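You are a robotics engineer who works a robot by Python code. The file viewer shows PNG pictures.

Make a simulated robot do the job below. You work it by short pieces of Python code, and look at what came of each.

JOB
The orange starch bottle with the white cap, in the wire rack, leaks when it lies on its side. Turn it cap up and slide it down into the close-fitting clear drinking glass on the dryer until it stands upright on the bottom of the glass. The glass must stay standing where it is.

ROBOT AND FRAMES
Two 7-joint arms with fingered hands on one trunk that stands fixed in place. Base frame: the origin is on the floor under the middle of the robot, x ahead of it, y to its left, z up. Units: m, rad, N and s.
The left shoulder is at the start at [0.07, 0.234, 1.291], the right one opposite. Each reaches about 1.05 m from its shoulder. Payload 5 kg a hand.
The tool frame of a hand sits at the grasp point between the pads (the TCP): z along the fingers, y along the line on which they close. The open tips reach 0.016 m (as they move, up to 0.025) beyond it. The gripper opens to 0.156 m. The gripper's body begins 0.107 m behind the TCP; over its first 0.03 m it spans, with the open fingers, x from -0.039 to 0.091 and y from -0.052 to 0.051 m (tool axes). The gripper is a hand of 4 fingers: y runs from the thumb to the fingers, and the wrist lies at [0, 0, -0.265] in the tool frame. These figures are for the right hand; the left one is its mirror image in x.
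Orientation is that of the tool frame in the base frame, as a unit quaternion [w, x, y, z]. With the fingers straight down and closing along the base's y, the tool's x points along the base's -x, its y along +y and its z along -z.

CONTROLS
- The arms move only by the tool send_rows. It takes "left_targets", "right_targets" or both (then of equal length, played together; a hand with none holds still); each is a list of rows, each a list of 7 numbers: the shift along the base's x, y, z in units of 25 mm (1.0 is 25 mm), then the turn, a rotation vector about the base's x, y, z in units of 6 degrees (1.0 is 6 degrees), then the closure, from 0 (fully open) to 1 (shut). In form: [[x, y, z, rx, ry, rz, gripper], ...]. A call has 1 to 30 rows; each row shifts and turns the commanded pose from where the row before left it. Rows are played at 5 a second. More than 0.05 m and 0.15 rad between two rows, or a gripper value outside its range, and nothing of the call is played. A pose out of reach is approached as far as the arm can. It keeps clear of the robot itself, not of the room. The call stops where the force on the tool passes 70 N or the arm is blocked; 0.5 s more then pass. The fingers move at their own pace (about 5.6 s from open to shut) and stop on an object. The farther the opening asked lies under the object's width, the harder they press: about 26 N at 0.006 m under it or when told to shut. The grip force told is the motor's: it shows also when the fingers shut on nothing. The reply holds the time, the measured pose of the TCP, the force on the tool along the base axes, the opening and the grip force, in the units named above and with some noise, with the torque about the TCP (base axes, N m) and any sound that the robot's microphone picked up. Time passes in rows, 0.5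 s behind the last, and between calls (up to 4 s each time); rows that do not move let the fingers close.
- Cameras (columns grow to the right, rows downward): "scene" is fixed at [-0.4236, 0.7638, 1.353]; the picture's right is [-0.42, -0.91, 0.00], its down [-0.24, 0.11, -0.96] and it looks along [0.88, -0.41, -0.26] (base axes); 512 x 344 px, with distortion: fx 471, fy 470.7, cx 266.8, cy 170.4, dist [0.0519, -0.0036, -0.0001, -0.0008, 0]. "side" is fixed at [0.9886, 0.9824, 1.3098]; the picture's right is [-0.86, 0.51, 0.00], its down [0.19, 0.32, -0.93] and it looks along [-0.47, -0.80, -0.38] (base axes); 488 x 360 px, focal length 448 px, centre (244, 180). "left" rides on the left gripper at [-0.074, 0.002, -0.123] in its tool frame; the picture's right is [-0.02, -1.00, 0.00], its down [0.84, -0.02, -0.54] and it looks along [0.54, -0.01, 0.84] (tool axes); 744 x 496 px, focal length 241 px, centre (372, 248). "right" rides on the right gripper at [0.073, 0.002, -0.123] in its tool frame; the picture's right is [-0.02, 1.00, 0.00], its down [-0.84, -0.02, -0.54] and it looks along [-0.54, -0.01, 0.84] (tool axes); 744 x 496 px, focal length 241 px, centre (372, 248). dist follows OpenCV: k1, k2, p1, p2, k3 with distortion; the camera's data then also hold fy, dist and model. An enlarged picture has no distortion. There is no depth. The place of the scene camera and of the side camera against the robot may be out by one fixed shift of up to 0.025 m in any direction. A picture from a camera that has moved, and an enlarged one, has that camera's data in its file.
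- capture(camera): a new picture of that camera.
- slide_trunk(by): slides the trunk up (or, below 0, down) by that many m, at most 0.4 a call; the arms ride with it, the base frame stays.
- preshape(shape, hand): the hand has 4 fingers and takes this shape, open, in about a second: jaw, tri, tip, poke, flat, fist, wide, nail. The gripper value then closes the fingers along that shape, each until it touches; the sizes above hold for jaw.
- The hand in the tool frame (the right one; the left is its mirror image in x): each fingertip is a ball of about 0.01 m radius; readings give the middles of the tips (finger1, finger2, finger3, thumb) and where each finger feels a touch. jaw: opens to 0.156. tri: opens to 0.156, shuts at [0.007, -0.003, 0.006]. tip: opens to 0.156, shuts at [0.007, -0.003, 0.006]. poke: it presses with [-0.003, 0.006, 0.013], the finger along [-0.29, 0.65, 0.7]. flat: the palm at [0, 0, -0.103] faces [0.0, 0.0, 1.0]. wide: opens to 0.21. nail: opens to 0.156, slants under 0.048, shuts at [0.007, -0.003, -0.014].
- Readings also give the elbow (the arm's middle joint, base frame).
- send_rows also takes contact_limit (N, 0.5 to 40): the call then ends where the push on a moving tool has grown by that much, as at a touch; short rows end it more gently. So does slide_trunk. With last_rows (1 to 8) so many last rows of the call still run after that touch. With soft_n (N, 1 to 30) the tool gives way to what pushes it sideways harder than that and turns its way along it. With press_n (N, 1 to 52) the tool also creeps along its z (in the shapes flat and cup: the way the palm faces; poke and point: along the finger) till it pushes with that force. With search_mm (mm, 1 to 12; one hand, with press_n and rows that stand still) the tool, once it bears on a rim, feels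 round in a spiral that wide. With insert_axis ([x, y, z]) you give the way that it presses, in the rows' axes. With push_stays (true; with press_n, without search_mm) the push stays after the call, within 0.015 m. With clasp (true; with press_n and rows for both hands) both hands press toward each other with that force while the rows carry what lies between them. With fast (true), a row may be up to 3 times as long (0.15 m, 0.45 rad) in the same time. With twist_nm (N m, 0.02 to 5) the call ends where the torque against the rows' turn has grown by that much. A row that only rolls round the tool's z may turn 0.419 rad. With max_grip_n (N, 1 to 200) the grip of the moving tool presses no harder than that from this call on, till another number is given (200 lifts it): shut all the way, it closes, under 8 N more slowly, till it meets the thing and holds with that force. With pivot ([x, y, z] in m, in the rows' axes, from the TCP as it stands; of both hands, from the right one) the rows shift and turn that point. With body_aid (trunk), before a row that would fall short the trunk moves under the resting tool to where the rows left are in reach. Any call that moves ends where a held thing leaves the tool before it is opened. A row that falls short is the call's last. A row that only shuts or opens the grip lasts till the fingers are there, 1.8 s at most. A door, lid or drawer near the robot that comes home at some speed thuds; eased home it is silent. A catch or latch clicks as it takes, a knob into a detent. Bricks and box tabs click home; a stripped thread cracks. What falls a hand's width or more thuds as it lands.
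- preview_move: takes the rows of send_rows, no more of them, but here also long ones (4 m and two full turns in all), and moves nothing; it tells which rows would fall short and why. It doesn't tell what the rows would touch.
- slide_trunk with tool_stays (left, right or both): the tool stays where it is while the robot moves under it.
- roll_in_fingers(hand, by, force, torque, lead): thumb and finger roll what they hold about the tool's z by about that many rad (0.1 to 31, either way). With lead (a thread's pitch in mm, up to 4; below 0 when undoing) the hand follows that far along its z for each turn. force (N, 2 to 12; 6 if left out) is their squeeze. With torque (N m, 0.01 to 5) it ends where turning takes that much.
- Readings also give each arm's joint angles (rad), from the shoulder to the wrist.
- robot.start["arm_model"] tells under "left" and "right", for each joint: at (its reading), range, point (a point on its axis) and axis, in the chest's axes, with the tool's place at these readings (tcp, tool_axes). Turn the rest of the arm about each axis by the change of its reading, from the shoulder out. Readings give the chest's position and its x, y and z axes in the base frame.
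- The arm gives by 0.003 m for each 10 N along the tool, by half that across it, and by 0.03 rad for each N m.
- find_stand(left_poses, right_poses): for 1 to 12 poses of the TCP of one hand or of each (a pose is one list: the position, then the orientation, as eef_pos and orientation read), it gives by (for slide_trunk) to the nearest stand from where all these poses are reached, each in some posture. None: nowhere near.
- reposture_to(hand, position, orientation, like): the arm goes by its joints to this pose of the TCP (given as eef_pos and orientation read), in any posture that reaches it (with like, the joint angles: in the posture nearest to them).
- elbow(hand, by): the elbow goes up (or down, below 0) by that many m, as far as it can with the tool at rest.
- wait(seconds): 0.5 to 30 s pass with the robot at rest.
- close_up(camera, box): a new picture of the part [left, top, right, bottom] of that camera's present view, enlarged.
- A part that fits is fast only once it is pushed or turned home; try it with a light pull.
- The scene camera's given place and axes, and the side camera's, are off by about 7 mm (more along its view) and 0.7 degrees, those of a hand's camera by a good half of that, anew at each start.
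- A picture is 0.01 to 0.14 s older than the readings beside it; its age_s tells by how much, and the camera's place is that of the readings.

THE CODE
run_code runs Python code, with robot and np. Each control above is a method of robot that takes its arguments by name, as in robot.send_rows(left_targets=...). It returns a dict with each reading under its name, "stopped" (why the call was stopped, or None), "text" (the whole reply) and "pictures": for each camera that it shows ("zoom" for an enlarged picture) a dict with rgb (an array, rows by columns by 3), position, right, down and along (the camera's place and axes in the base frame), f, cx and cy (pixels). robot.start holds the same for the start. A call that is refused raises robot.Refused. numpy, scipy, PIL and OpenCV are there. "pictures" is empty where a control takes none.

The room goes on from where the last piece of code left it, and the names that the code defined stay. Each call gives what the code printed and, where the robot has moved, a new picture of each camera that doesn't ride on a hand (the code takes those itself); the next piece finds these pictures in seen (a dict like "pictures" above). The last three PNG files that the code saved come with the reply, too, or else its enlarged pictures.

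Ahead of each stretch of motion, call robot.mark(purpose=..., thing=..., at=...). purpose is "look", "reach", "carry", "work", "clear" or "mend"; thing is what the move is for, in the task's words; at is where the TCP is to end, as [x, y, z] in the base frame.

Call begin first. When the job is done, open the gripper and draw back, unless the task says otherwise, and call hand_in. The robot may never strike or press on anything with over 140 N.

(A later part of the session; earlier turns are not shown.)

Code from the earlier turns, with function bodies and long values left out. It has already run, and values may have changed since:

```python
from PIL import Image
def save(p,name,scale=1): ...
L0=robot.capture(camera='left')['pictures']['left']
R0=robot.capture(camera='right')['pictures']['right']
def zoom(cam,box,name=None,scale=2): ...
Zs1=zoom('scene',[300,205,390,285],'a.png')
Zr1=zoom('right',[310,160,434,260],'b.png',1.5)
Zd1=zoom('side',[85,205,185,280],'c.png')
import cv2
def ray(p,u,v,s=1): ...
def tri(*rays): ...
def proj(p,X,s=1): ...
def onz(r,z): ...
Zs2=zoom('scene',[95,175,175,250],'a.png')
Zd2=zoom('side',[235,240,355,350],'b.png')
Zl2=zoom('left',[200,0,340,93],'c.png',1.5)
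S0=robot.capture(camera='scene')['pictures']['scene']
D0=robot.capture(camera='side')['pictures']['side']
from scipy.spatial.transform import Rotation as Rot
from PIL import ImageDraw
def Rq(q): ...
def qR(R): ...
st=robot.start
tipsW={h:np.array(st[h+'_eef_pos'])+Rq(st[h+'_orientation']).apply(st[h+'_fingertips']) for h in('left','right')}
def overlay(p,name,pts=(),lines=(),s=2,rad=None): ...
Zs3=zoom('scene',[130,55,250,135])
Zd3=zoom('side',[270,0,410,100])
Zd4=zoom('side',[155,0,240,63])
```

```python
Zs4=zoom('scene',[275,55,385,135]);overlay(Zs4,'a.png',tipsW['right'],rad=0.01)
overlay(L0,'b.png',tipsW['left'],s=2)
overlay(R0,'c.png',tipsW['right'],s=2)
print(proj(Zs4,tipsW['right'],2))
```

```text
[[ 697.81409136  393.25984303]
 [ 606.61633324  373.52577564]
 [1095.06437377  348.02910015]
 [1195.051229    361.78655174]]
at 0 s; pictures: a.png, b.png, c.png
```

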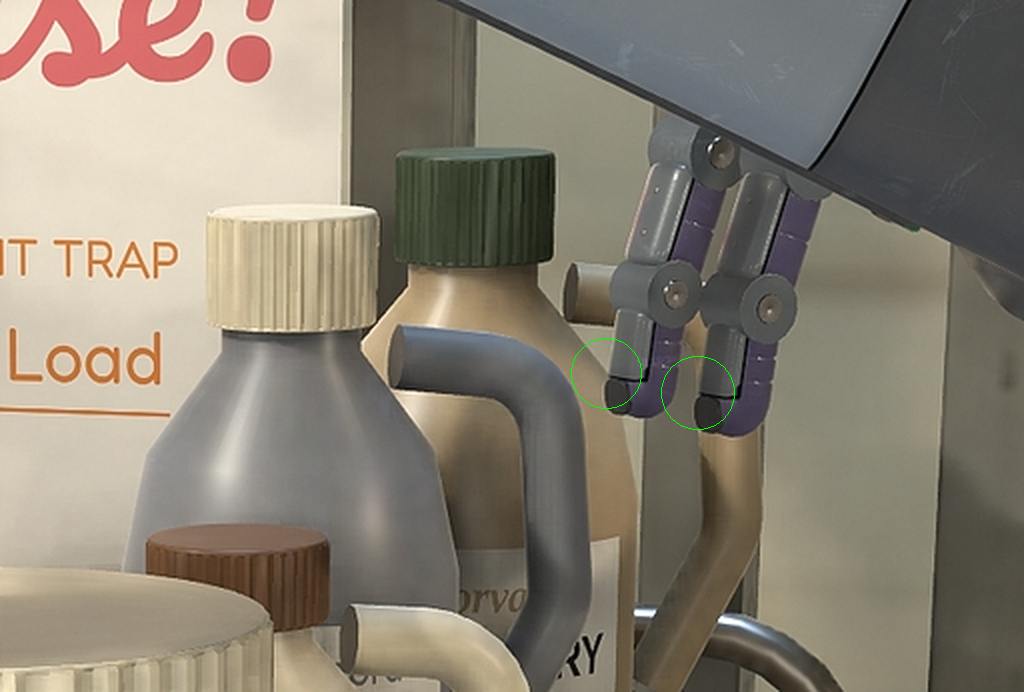

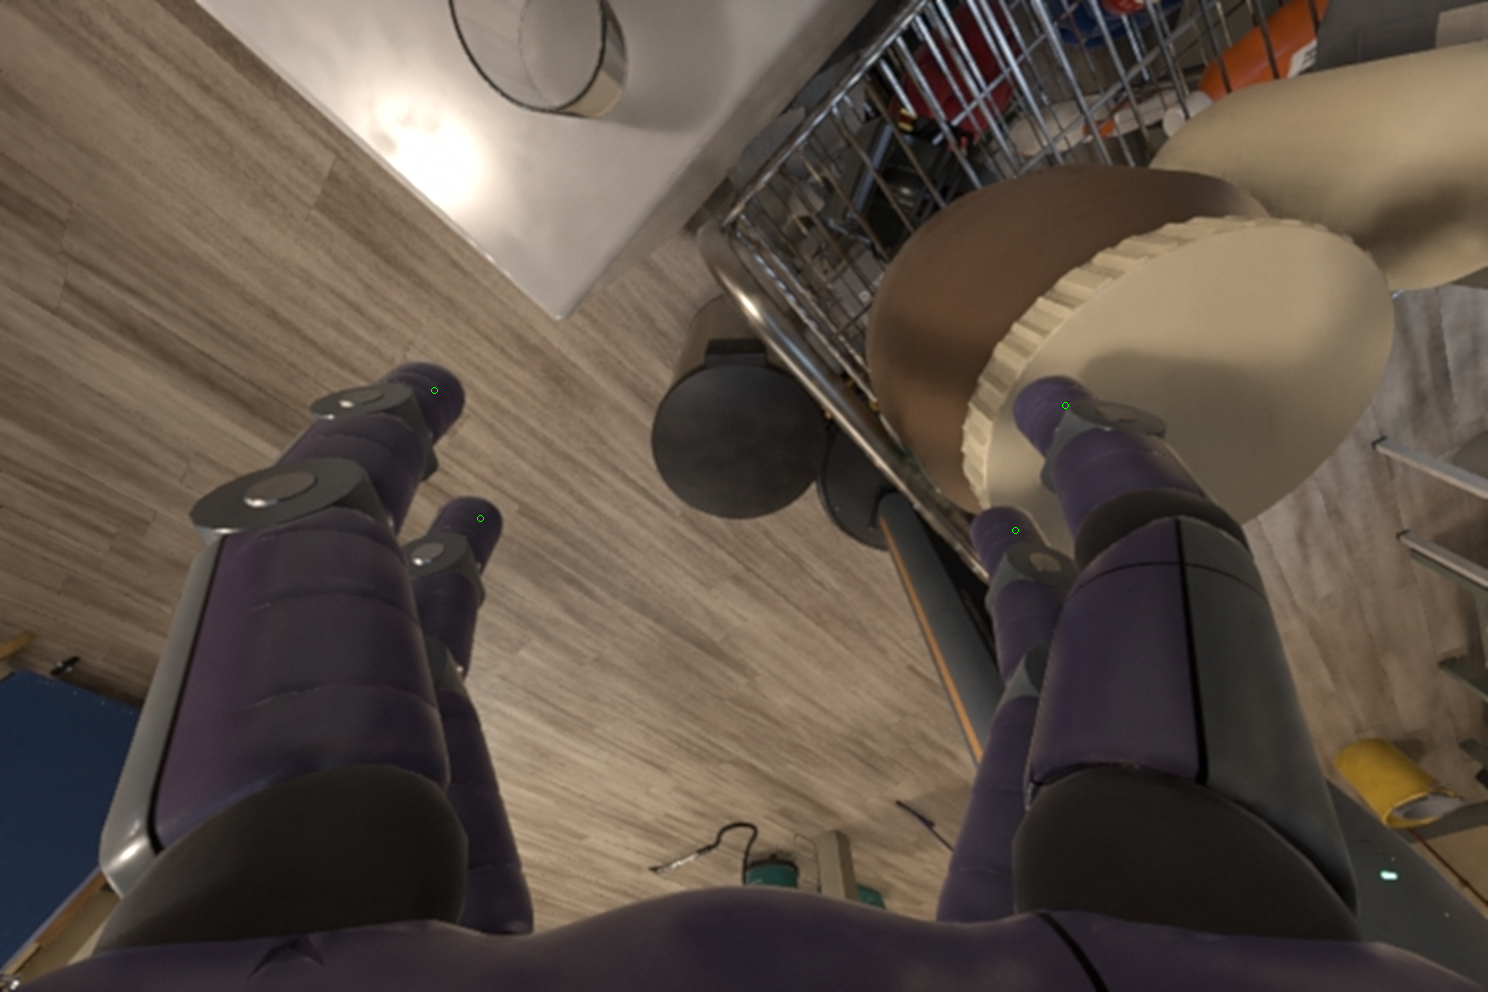

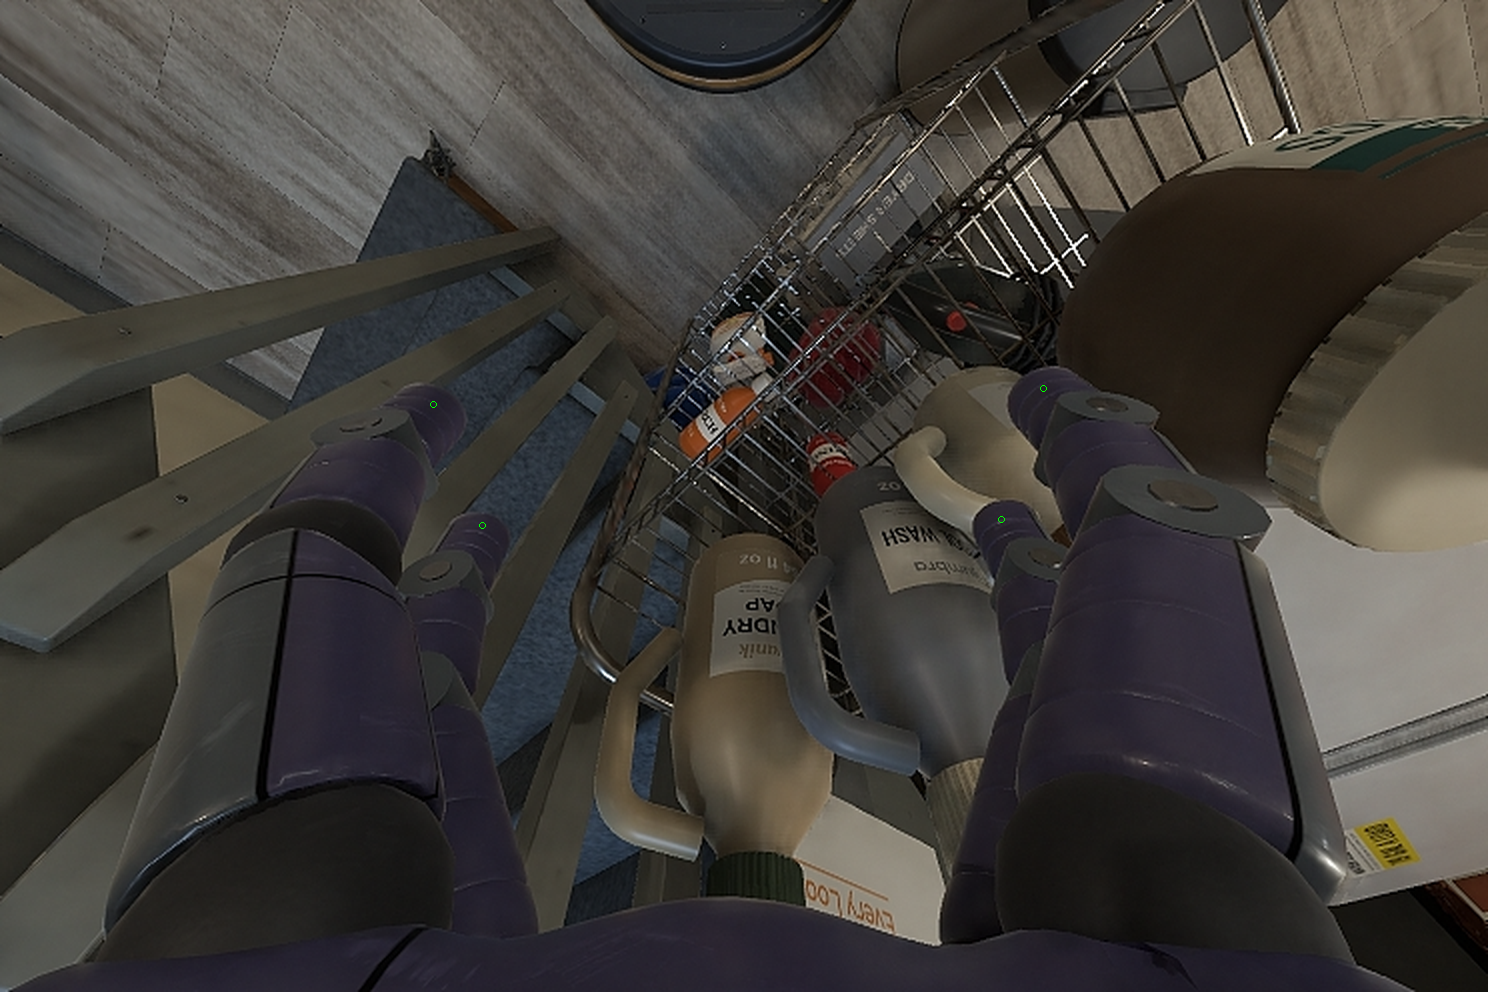

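```python
Zd5=zoom('side',[180,195,340,300],'a.png',2.5)
Zd6=zoom('side',[40,10,220,140],'b.png',2.5)
Zs5=zoom('scene',[290,110,400,240],'c.png',2.5)
```

```text
at 0 s; pictures: a.png, b.png, c.png
```

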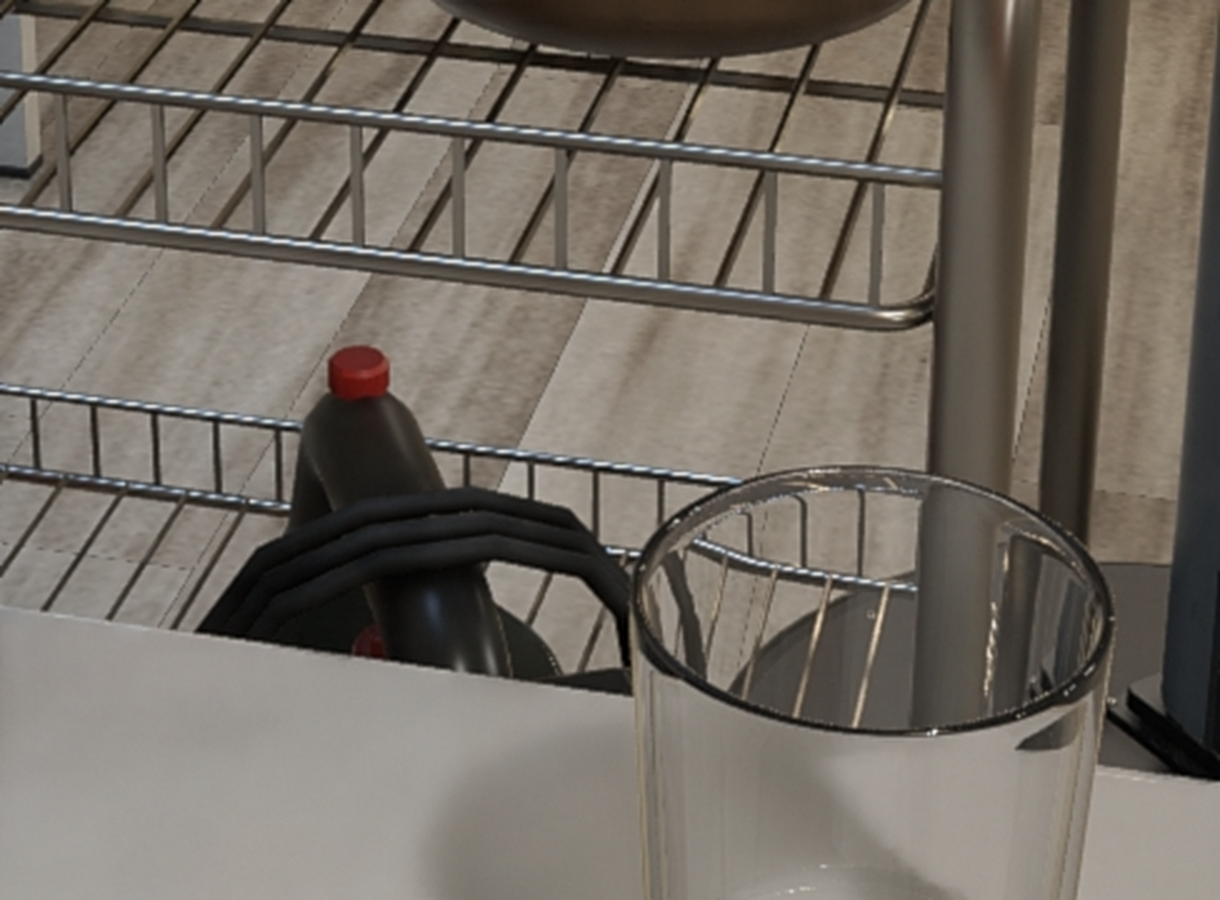

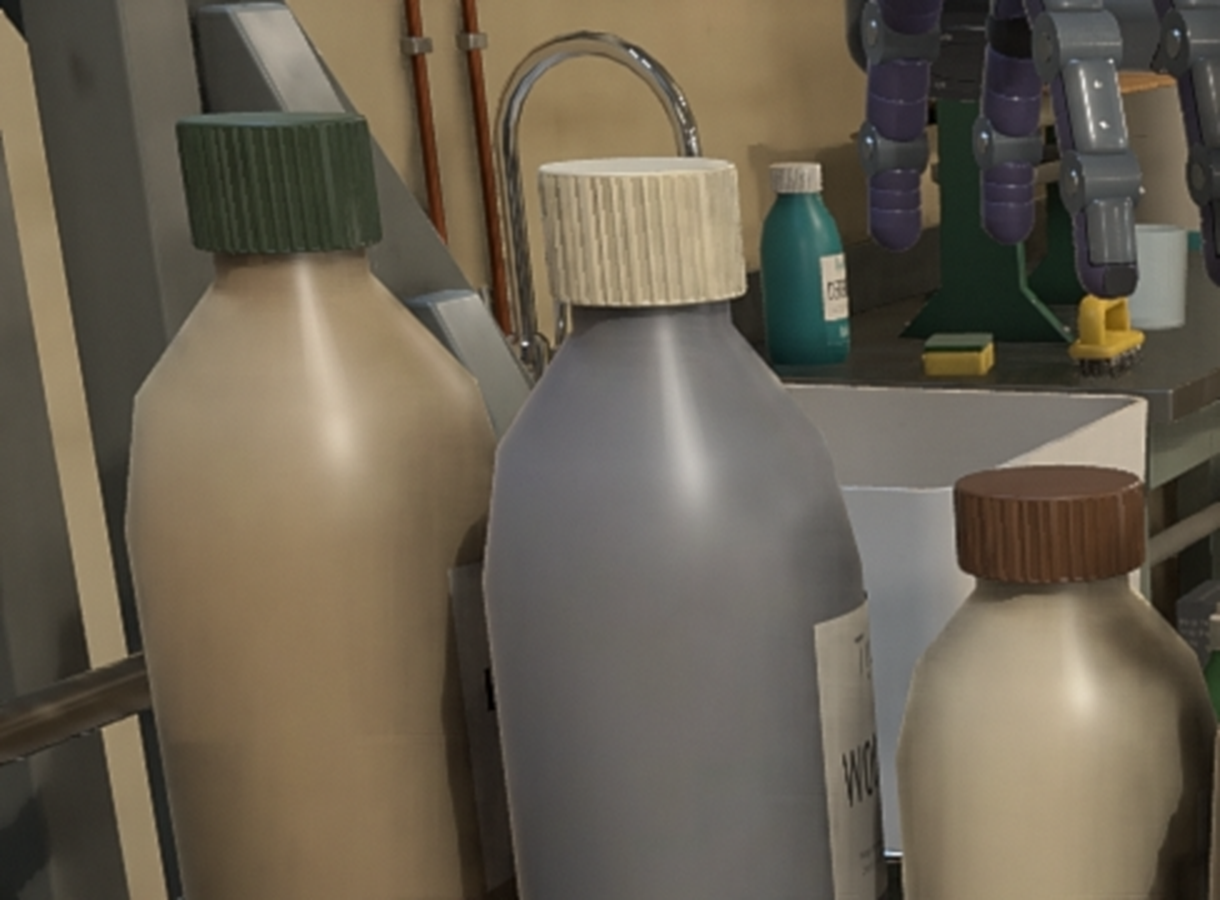

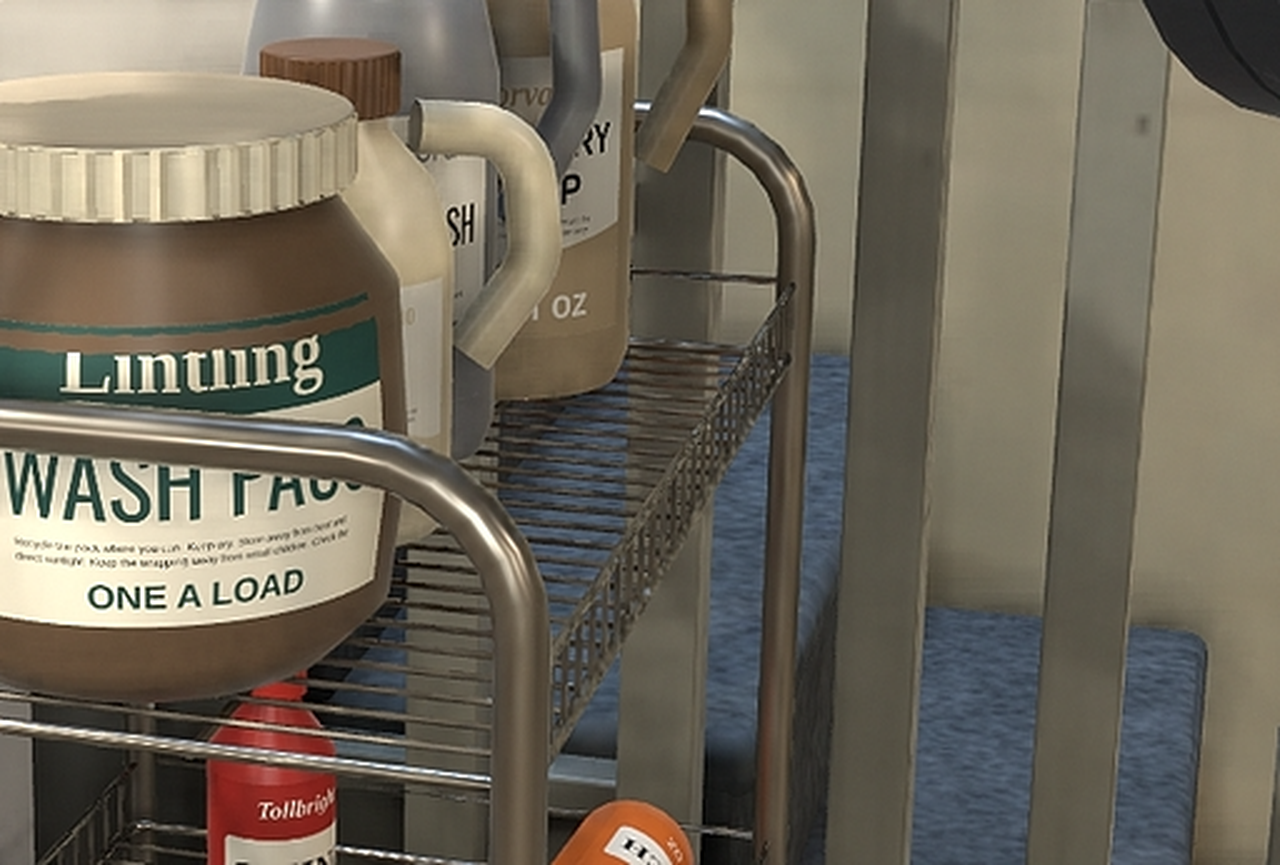

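```python
Zr3=zoom('right',[400,0,670,190],'a.png',2)
Zr4=zoom('right',[170,100,350,300],'b.png',2)
Zr5=zoom('right',[270,170,570,450],'c.png',2)
```

```text
at 0 s; pictures: a.png, b.png, c.png
```

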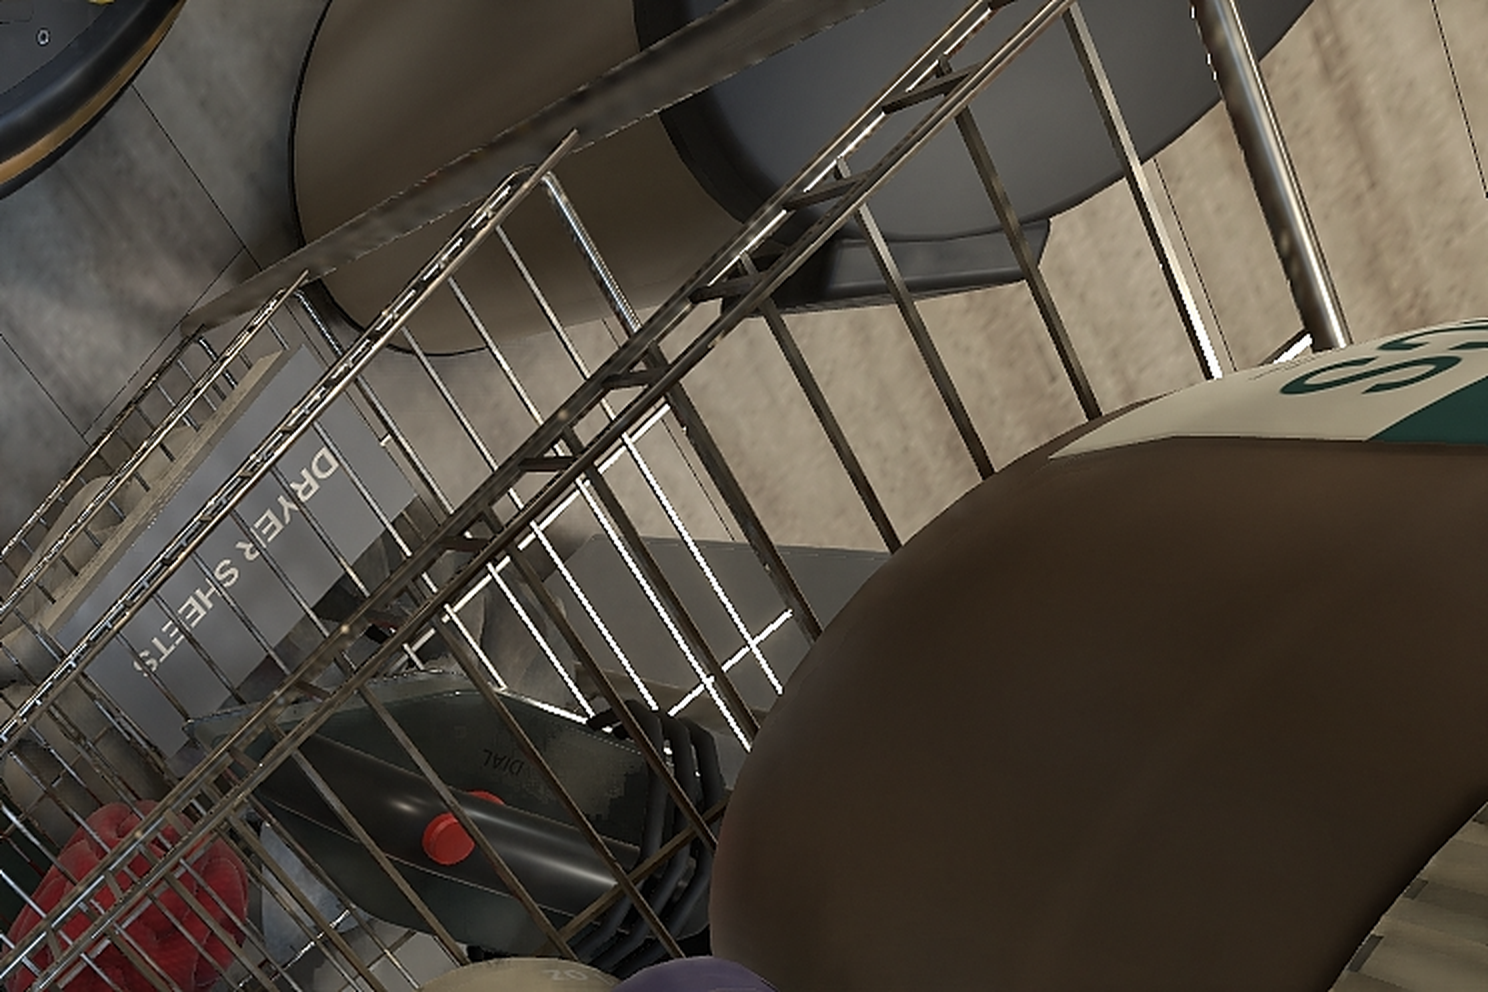

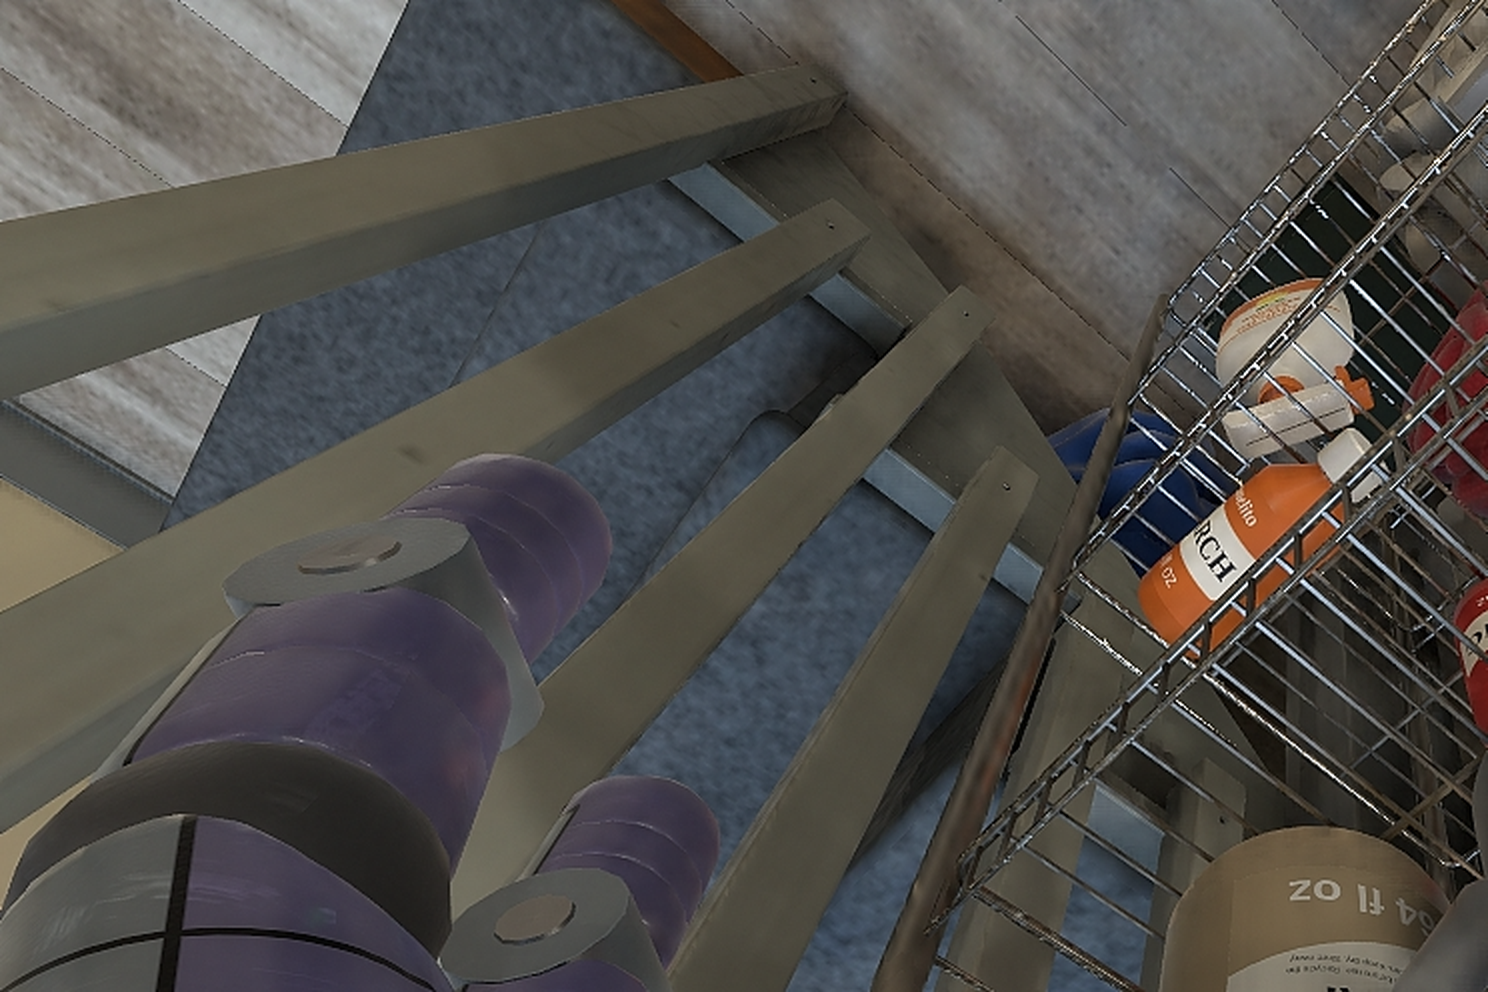

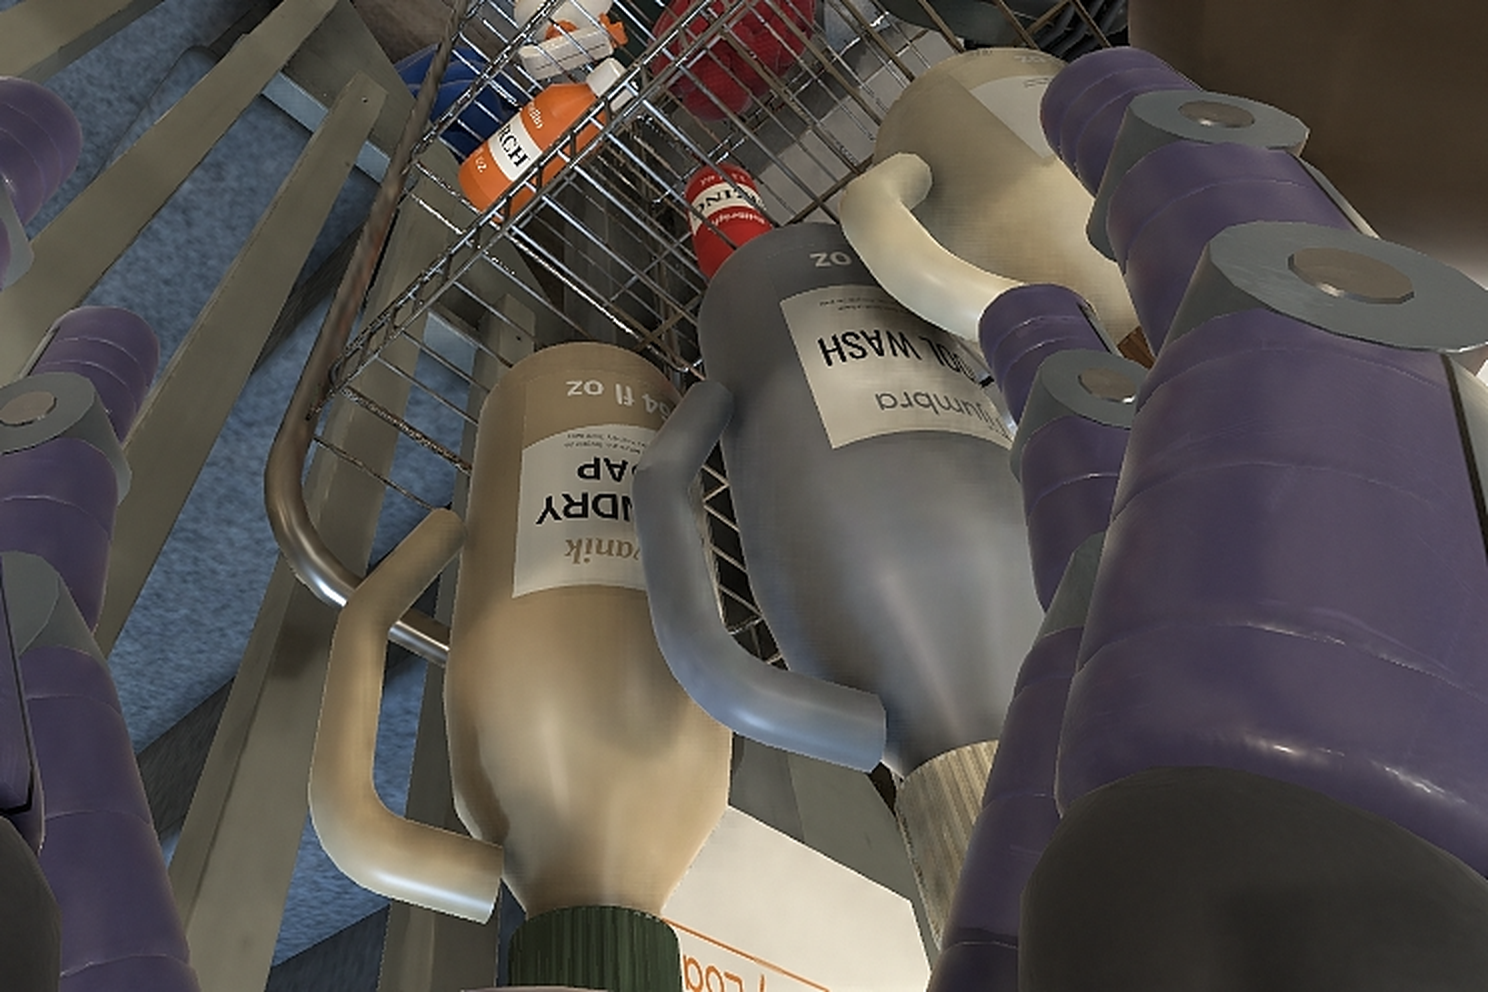

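```python
Zs6=zoom('scene',[170,230,370,344],'a.png',3)
Zs7=zoom('scene',[340,200,512,344],'b.png',2.5)
Zl3=zoom('left',[170,130,580,300],'c.png',2)
```

```text
at 0 s; pictures: a.png, b.png, c.png
```

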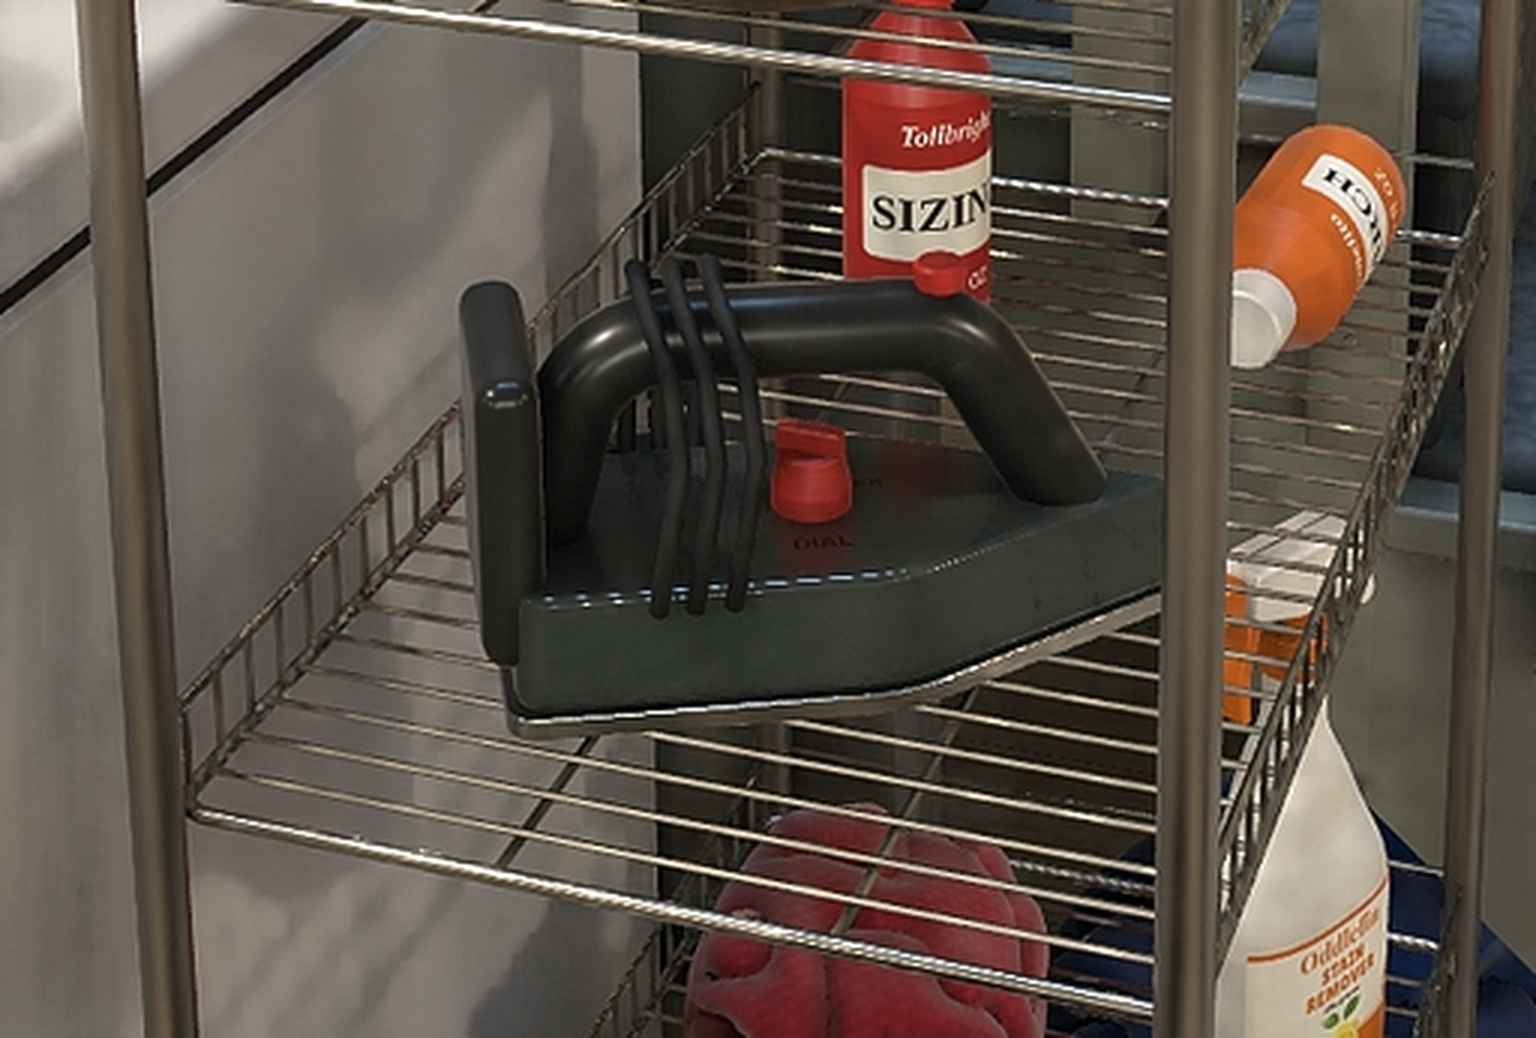

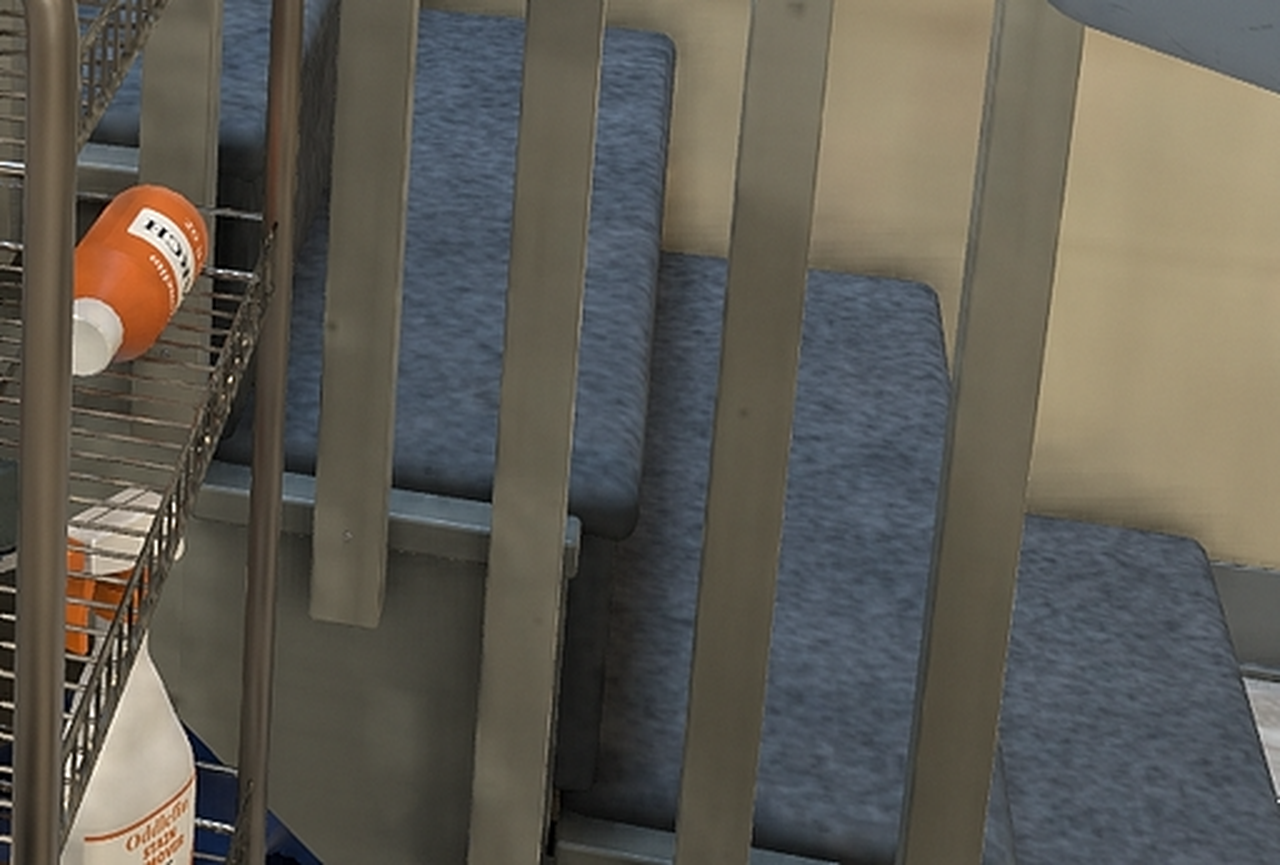

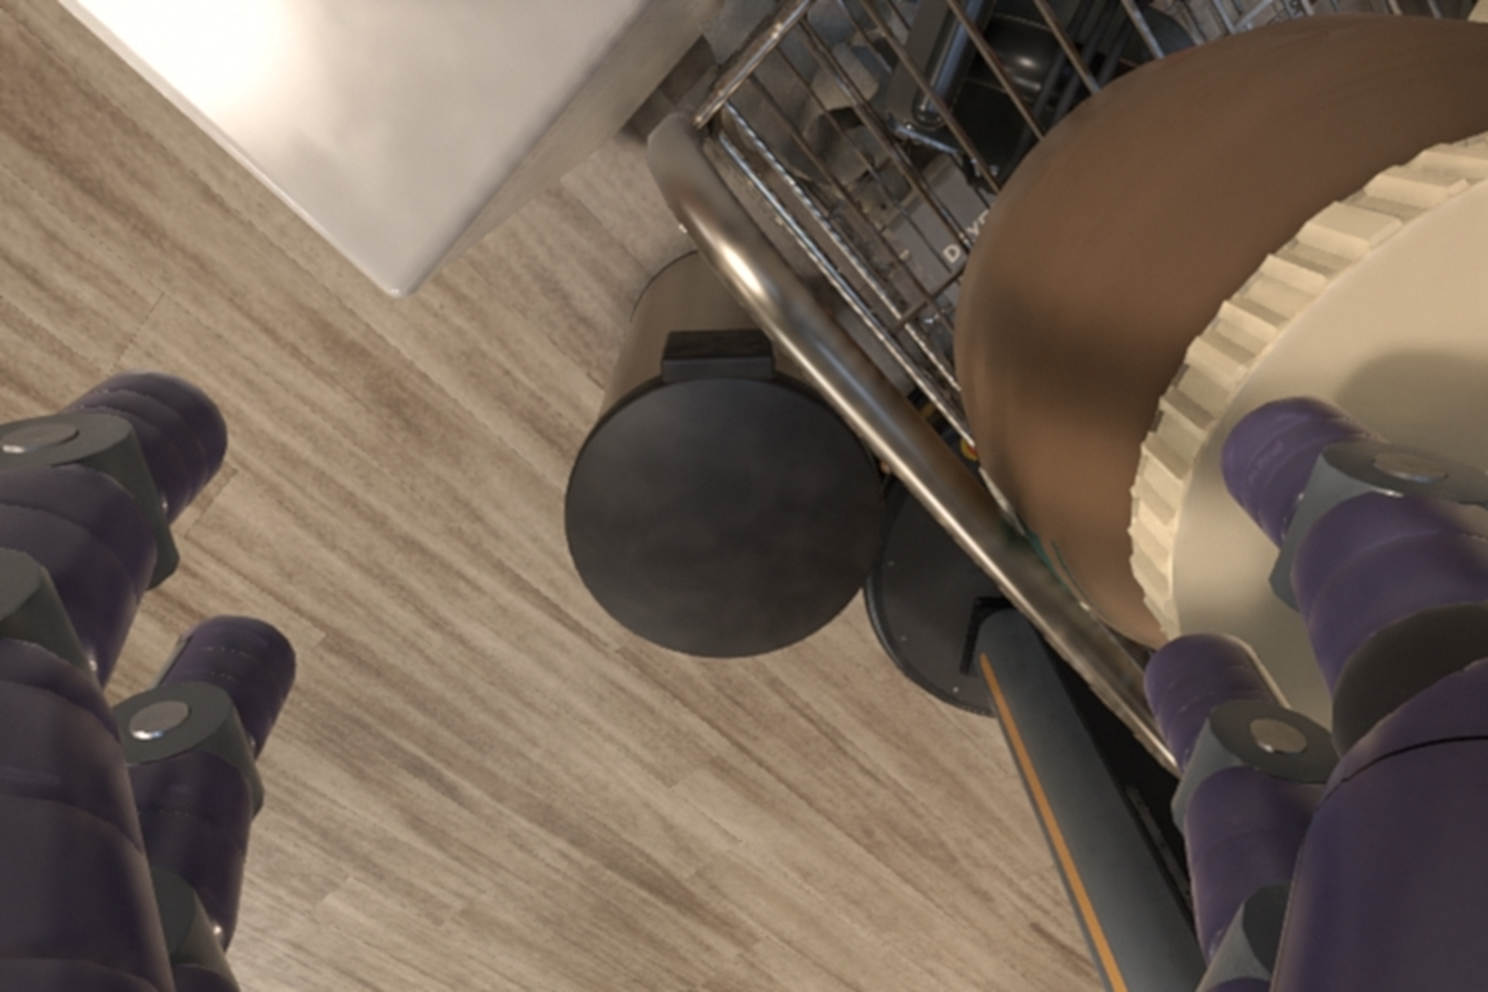

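```python
from scipy.optimize import least_squares
cams=['scene','side','left','right']
def corr(p,c):
    B=np.array([p['right'],p['down'],p['along']],float).T
    U,_,Vt=np.linalg.svd(B);B=U@Vt
    q=dict(p);B2=B@Rot.from_rotvec(c[3:6]).as_matrix()
    q['position']=np.array(p['position'])+B@c[:3];q['right'],q['down'],q['along']=B2.T
    return q
TL,TR=tipsW['left'],tipsW['right']
known=[('scene',Zs3,2,(178,505),TL[1]),('scene',Zs3,2,(887,449),TL[2]),('scene',Zs3,2,(822,428),TL[3]),
('scene',Zs4,2,(733,402),TR[0]),('scene',Zs4,2,(641,385),TR[1]),
('side',Zd3,2,(681,543),TL[0]),('side',Zd3,2,(855,522),TL[1]),('side',Zd3,2,(264,416),TL[2]),('side',Zd3,2,(107,430),TL[3]),
('side',Zd4,2,(766,538),TR[0]),('side',Zd4,2,(555,550),TR[1]),('side',Zd4,2,(197,477),TR[2]),('side',Zd4,2,(387,466),TR[3])]
nomL=np.array(st['left_eef_pos'])+Rq(st['left_orientation']).apply([[-.022,.0884,.006],[.022,.0884,.006],[.022,-.0884,.006],[-.022,-.0884,.006]])
sph=[('left',Zl3,2,[(150,372),(200,388),(227,437)],TL[0]),('left',Zl3,2,[(240,616),(280,632),(296,665)],TL[1]),('left',Zl3,2,[(1195,634),(1160,650),(1145,685)],TL[2]),('left',Zl3,2,[(1295,398),(1245,418),(1223,460)],TL[3]),
('right',Zr4,2,[(505,454),(570,476),(610,540)],TR[3]),('right',Zr4,2,[(630,776),(690,791),(719,840)],TR[2]),('right',Zr5,2,[(1120,46),(1065,66),(1041,115)],TR[0]),('right',Zr5,2,[(1035,284),(995,299),(979,330)],TR[1])]
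shared={
'green':[('scene',Zs4,2,(475,153)),('side',Zd6,2.5,(271,119))],
'cream':[('scene',Zs4,2,(292,212)),('side',Zd6,2.5,(638,167))],
'brown':[('scene',Zs4,2,(237,540)),('side',Zd6,2.5,(1049,483))],
'button':[('scene',Zs1,2,(58,373)),('side',Zd5,2.5,(358,357)),('right',Zr3,2,(451,843))],
'cap':[('scene',Zs1,2,(404,453)),('side',Zd1,2,(717,450))],
'rim':[('scene',Zs2,2,(482,198)),('side',Zd2,2,(484,174))],
'H':[('scene',Zs1,2,(503,279)),('right',Zr1,1.5,(441,405))],
'oz':[('scene',Zs1,2,(557,283)),('right',Zr1,1.5,(362,420))],
'o':[('scene',Zs1,2,(505,327)),('right',Zr1,1.5,(487,336))],
'railFar':[('scene',Zs1,2,(678,275)),('right',Zr1,1.5,(197,439))],
'railEndFar':[('scene',Zs1,2,(660,265)),('right',Zr1,1.5,(200,474)),('side',Zd1,2,(194,252))],
'topRailFar':[('scene',Zs5,2.5,(791,288)),('right',Zr4,2,(932,929))],
'grayH':[('scene',Zs4,2,(397,357)),('right',Zr5,2,(883,732))],
'tanH':[('scene',Zs4,2,(573,292)),('right',Zr5,2,(495,884))],
'tanlabel':[('scene',Zs4,2,(619,538)),('right',Zr5,2,(513,597))],
'tanoz':[('scene',Zs5,2.5,(568,305)),('right',Zr4,2,(1314,891))],
'screw':[('scene',Zs7,2.5,(347,536)),('right',Zr4,2,(1007,487))],
'knot':[('scene',Zs7,2.5,(743,412)),('right',Zr4,2,(677,324))],
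'knot2':[('scene',Zs7,2.5,(795,8)),('right',Zr4,2,(412,455))],
'dial':[('scene',Zs6,3,(823,542)),('right',Zr3,2,(508,763))],
'dryerCorner':[('scene',S0,3,(385,803)),('side',D0,3,(1226,907)),('left',Zl3,2,(400,288))],
}
rimL=[(203,10),(225,100),(265,205),(330,305),(420,385),(520,430),(600,437),(700,397),(770,320),(805,220),(810,120),(797,10)]
names=list(shared)
X0=np.array([tri(*[ray(p,u,v,s) for c,p,s,(u,v) in shared[n]])[0] for n in names])
def angres(p,uv,s,X):
    o,d=ray(p,uv[0],uv[1],s);w=X-o
    e=w-d*(w@d);return np.array([e@p['right'],e@p['down'],e@p['along']])
base={'scene':S0,'side':D0}
def res(x,verbose=False):
    C={c:x[6*i:6*i+6] for i,c in enumerate(cams)};sh=x[24:27];rt=x[27];rr=x[28];X=x[29:].reshape(-1,3)
    r=[sh/0.015,[(rt-0.0095)/0.0004,(rr-0.040)/0.001]]
    for c in cams:
        if c in base:
            B=np.array([base[c]['right'],base[c]['down'],base[c]['along']]).T
            r+=[(C[c][:3]-B.T@sh)/np.array([.004,.004,.008]),C[c][3:]/0.008]
        else: r+=[C[c][:3]/0.003,C[c][3:]/0.005]
    for c,p,s,uv,P in known:
        e=angres(corr(p,C[c]),uv,s,P);r.append(e/0.001)
        if verbose:print(c,(e*1000).round(1))
    for c,p,s,uvs,P in sph:
        q=corr(p,C[c]);e=[np.linalg.norm(angres(q,uv,s,P))-rt for uv in uvs];r.append(np.array(e)/0.001)
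        if verbose:print(c,(np.array(e)*1000).round(1))
    for n,P in zip(names,X):
        es=[angres(corr(p,C[c]),uv,s,P) for c,p,s,uv in shared[n]]
        r+=[e/(0.002 if n in('dryerCorner','railEndFar') else 0.0008) for e in es]
        if verbose:print(n,P.round(4),[round(np.linalg.norm(e)*1000,1) for e in es])
    P=X[names.index('rim')];q=corr(Zl2,C['left']);e=[]
    for u,v in rimL:
        o,d=ray(q,u,v,1.5);Y=o+d*(P[2]-o[2])/d[2];e.append(np.linalg.norm(Y-P)-rr)
    r.append(np.array(e)/0.001)
    if verbose:print('rimL',np.round(np.array(e)*1000,1),rr,rt,sh)
    return np.concatenate(r)
x0=np.concatenate([np.zeros(27),[0.0095,0.04],X0.ravel()])
sol=least_squares(res,x0,x_scale=0.01)
res(sol.x,True)
CC={c:sol.x[6*i:6*i+6] for i,c in enumerate(cams)};print({c:v.round(4) for c,v in CC.items()})
PT=dict(zip(names,sol.x[29:].reshape(-1,3)))
```

```text
scene [-0.6 -0.4 -0.2]
scene [-0.2 -0.7 -0.1]
scene [1.  0.4 0.1]
scene [-0.   0.8  0.1]
scene [-0.1  0.1  0. ]
side [ 0.8  0.3 -0.1]
side [-0.2 -0.1  0.1]
side [-0.8 -0.9 -0.1]
side [-0.3  0.2  0.1]
side [0.6 0.4 0.2]
side [0.1 0.2 0.1]
side [0.2 0.2 0.1]
side [-0.2 -0.1 -0.1]
left [0.  0.5 0.2]
left [-0.5 -0.6 -0.3]
left [0.1 0.1 0.2]
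left [ 0.3  0.1 -0.3]
right [0.  0.1 0.1]
right [-0.6 -0.5  0.1]
right [-0.1 -0.1 -0. ]
right [ 0.9  0.5 -0. ]
green [0.7842 0.0229 1.2674] [np.float64(0.1), np.float64(0.1)]
cream [0.7113 0.1352 1.258 ] [np.float64(0.2), np.float64(0.2)]
brown [0.6225 0.2032 1.1727] [np.float64(0.0), np.float64(0.0)]
button [0.5804 0.2415 0.8374] [np.float64(0.6), np.float64(0.2), np.float64(0.5)]
cap [0.6753 0.0551 0.7282] [np.float64(0.2), np.float64(0.2)]
rim [0.6875 0.6189 1.0071] [np.float64(0.2), np.float64(0.3)]
H [ 0.728  -0.0214  0.758 ] [np.float64(0.6), np.float64(0.6)]
oz [ 0.7381 -0.0519  0.7465] [np.float64(0.1), np.float64(0.1)]
o [ 0.7037 -0.0048  0.7525] [np.float64(0.4), np.float64(0.4)]
railFar [ 0.7511 -0.1167  0.7319] [np.float64(0.0), np.float64(0.0)]
railEndFar [ 0.7654 -0.1181  0.7307] [np.float64(0.8), np.float64(1.0), np.float64(0.3)]
topRailFar [ 0.7504 -0.1155  1.0155] [np.float64(0.3), np.float64(0.3)]
grayH [0.6956 0.106  1.2131] [np.float64(0.5), np.float64(0.5)]
tanH [ 0.7674 -0.0069  1.2205] [np.float64(0.0), np.float64(0.0)]
tanlabel [ 0.7305 -0.0035  1.1413] [np.float64(0.1), np.float64(0.1)]
tanoz [0.7253 0.0248 1.0289] [np.float64(0.3), np.float64(0.3)]
screw [ 0.7733 -0.1952  0.5092] [np.float64(0.1), np.float64(0.1)]
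knot [ 0.6253 -0.3431  0.6235] [np.float64(0.2), np.float64(0.2)]
knot2 [ 0.6212 -0.3494  0.8595] [np.float64(0.2), np.float64(0.2)]
dial [0.5667 0.2947 0.7514] [np.float64(0.6), np.float64(0.6)]
dryerCorner [0.5132 0.6642 0.9112] [np.float64(0.3), np.float64(1.2), np.float64(1.2)]
rimL [-0.3 -0.4  0.1  0.3  0.  -0.1 -0.  -0.   0.4  0.3 -0.4 -0.6] 0.03924771711241616 0.009551409633409466 [-0.00127256  0.01388734  0.01396797]
{'scene': array([-0.0122, -0.0124, -0.0077, -0.0062, -0.0009,  0.0148]), 'side': array([ 0.0096, -0.0089, -0.0186, -0.0072,  0.0003,  0.0058]), 'left': array([ 0.0033, -0.0011, -0.0011,  0.0021,  0.0008,  0.0019]), 'right': array([ 0.0002, -0.0032,  0.0024,  0.0062,  0.0009,  0.0021])}
at 0 s; pictures: none, as the robot has not moved
```

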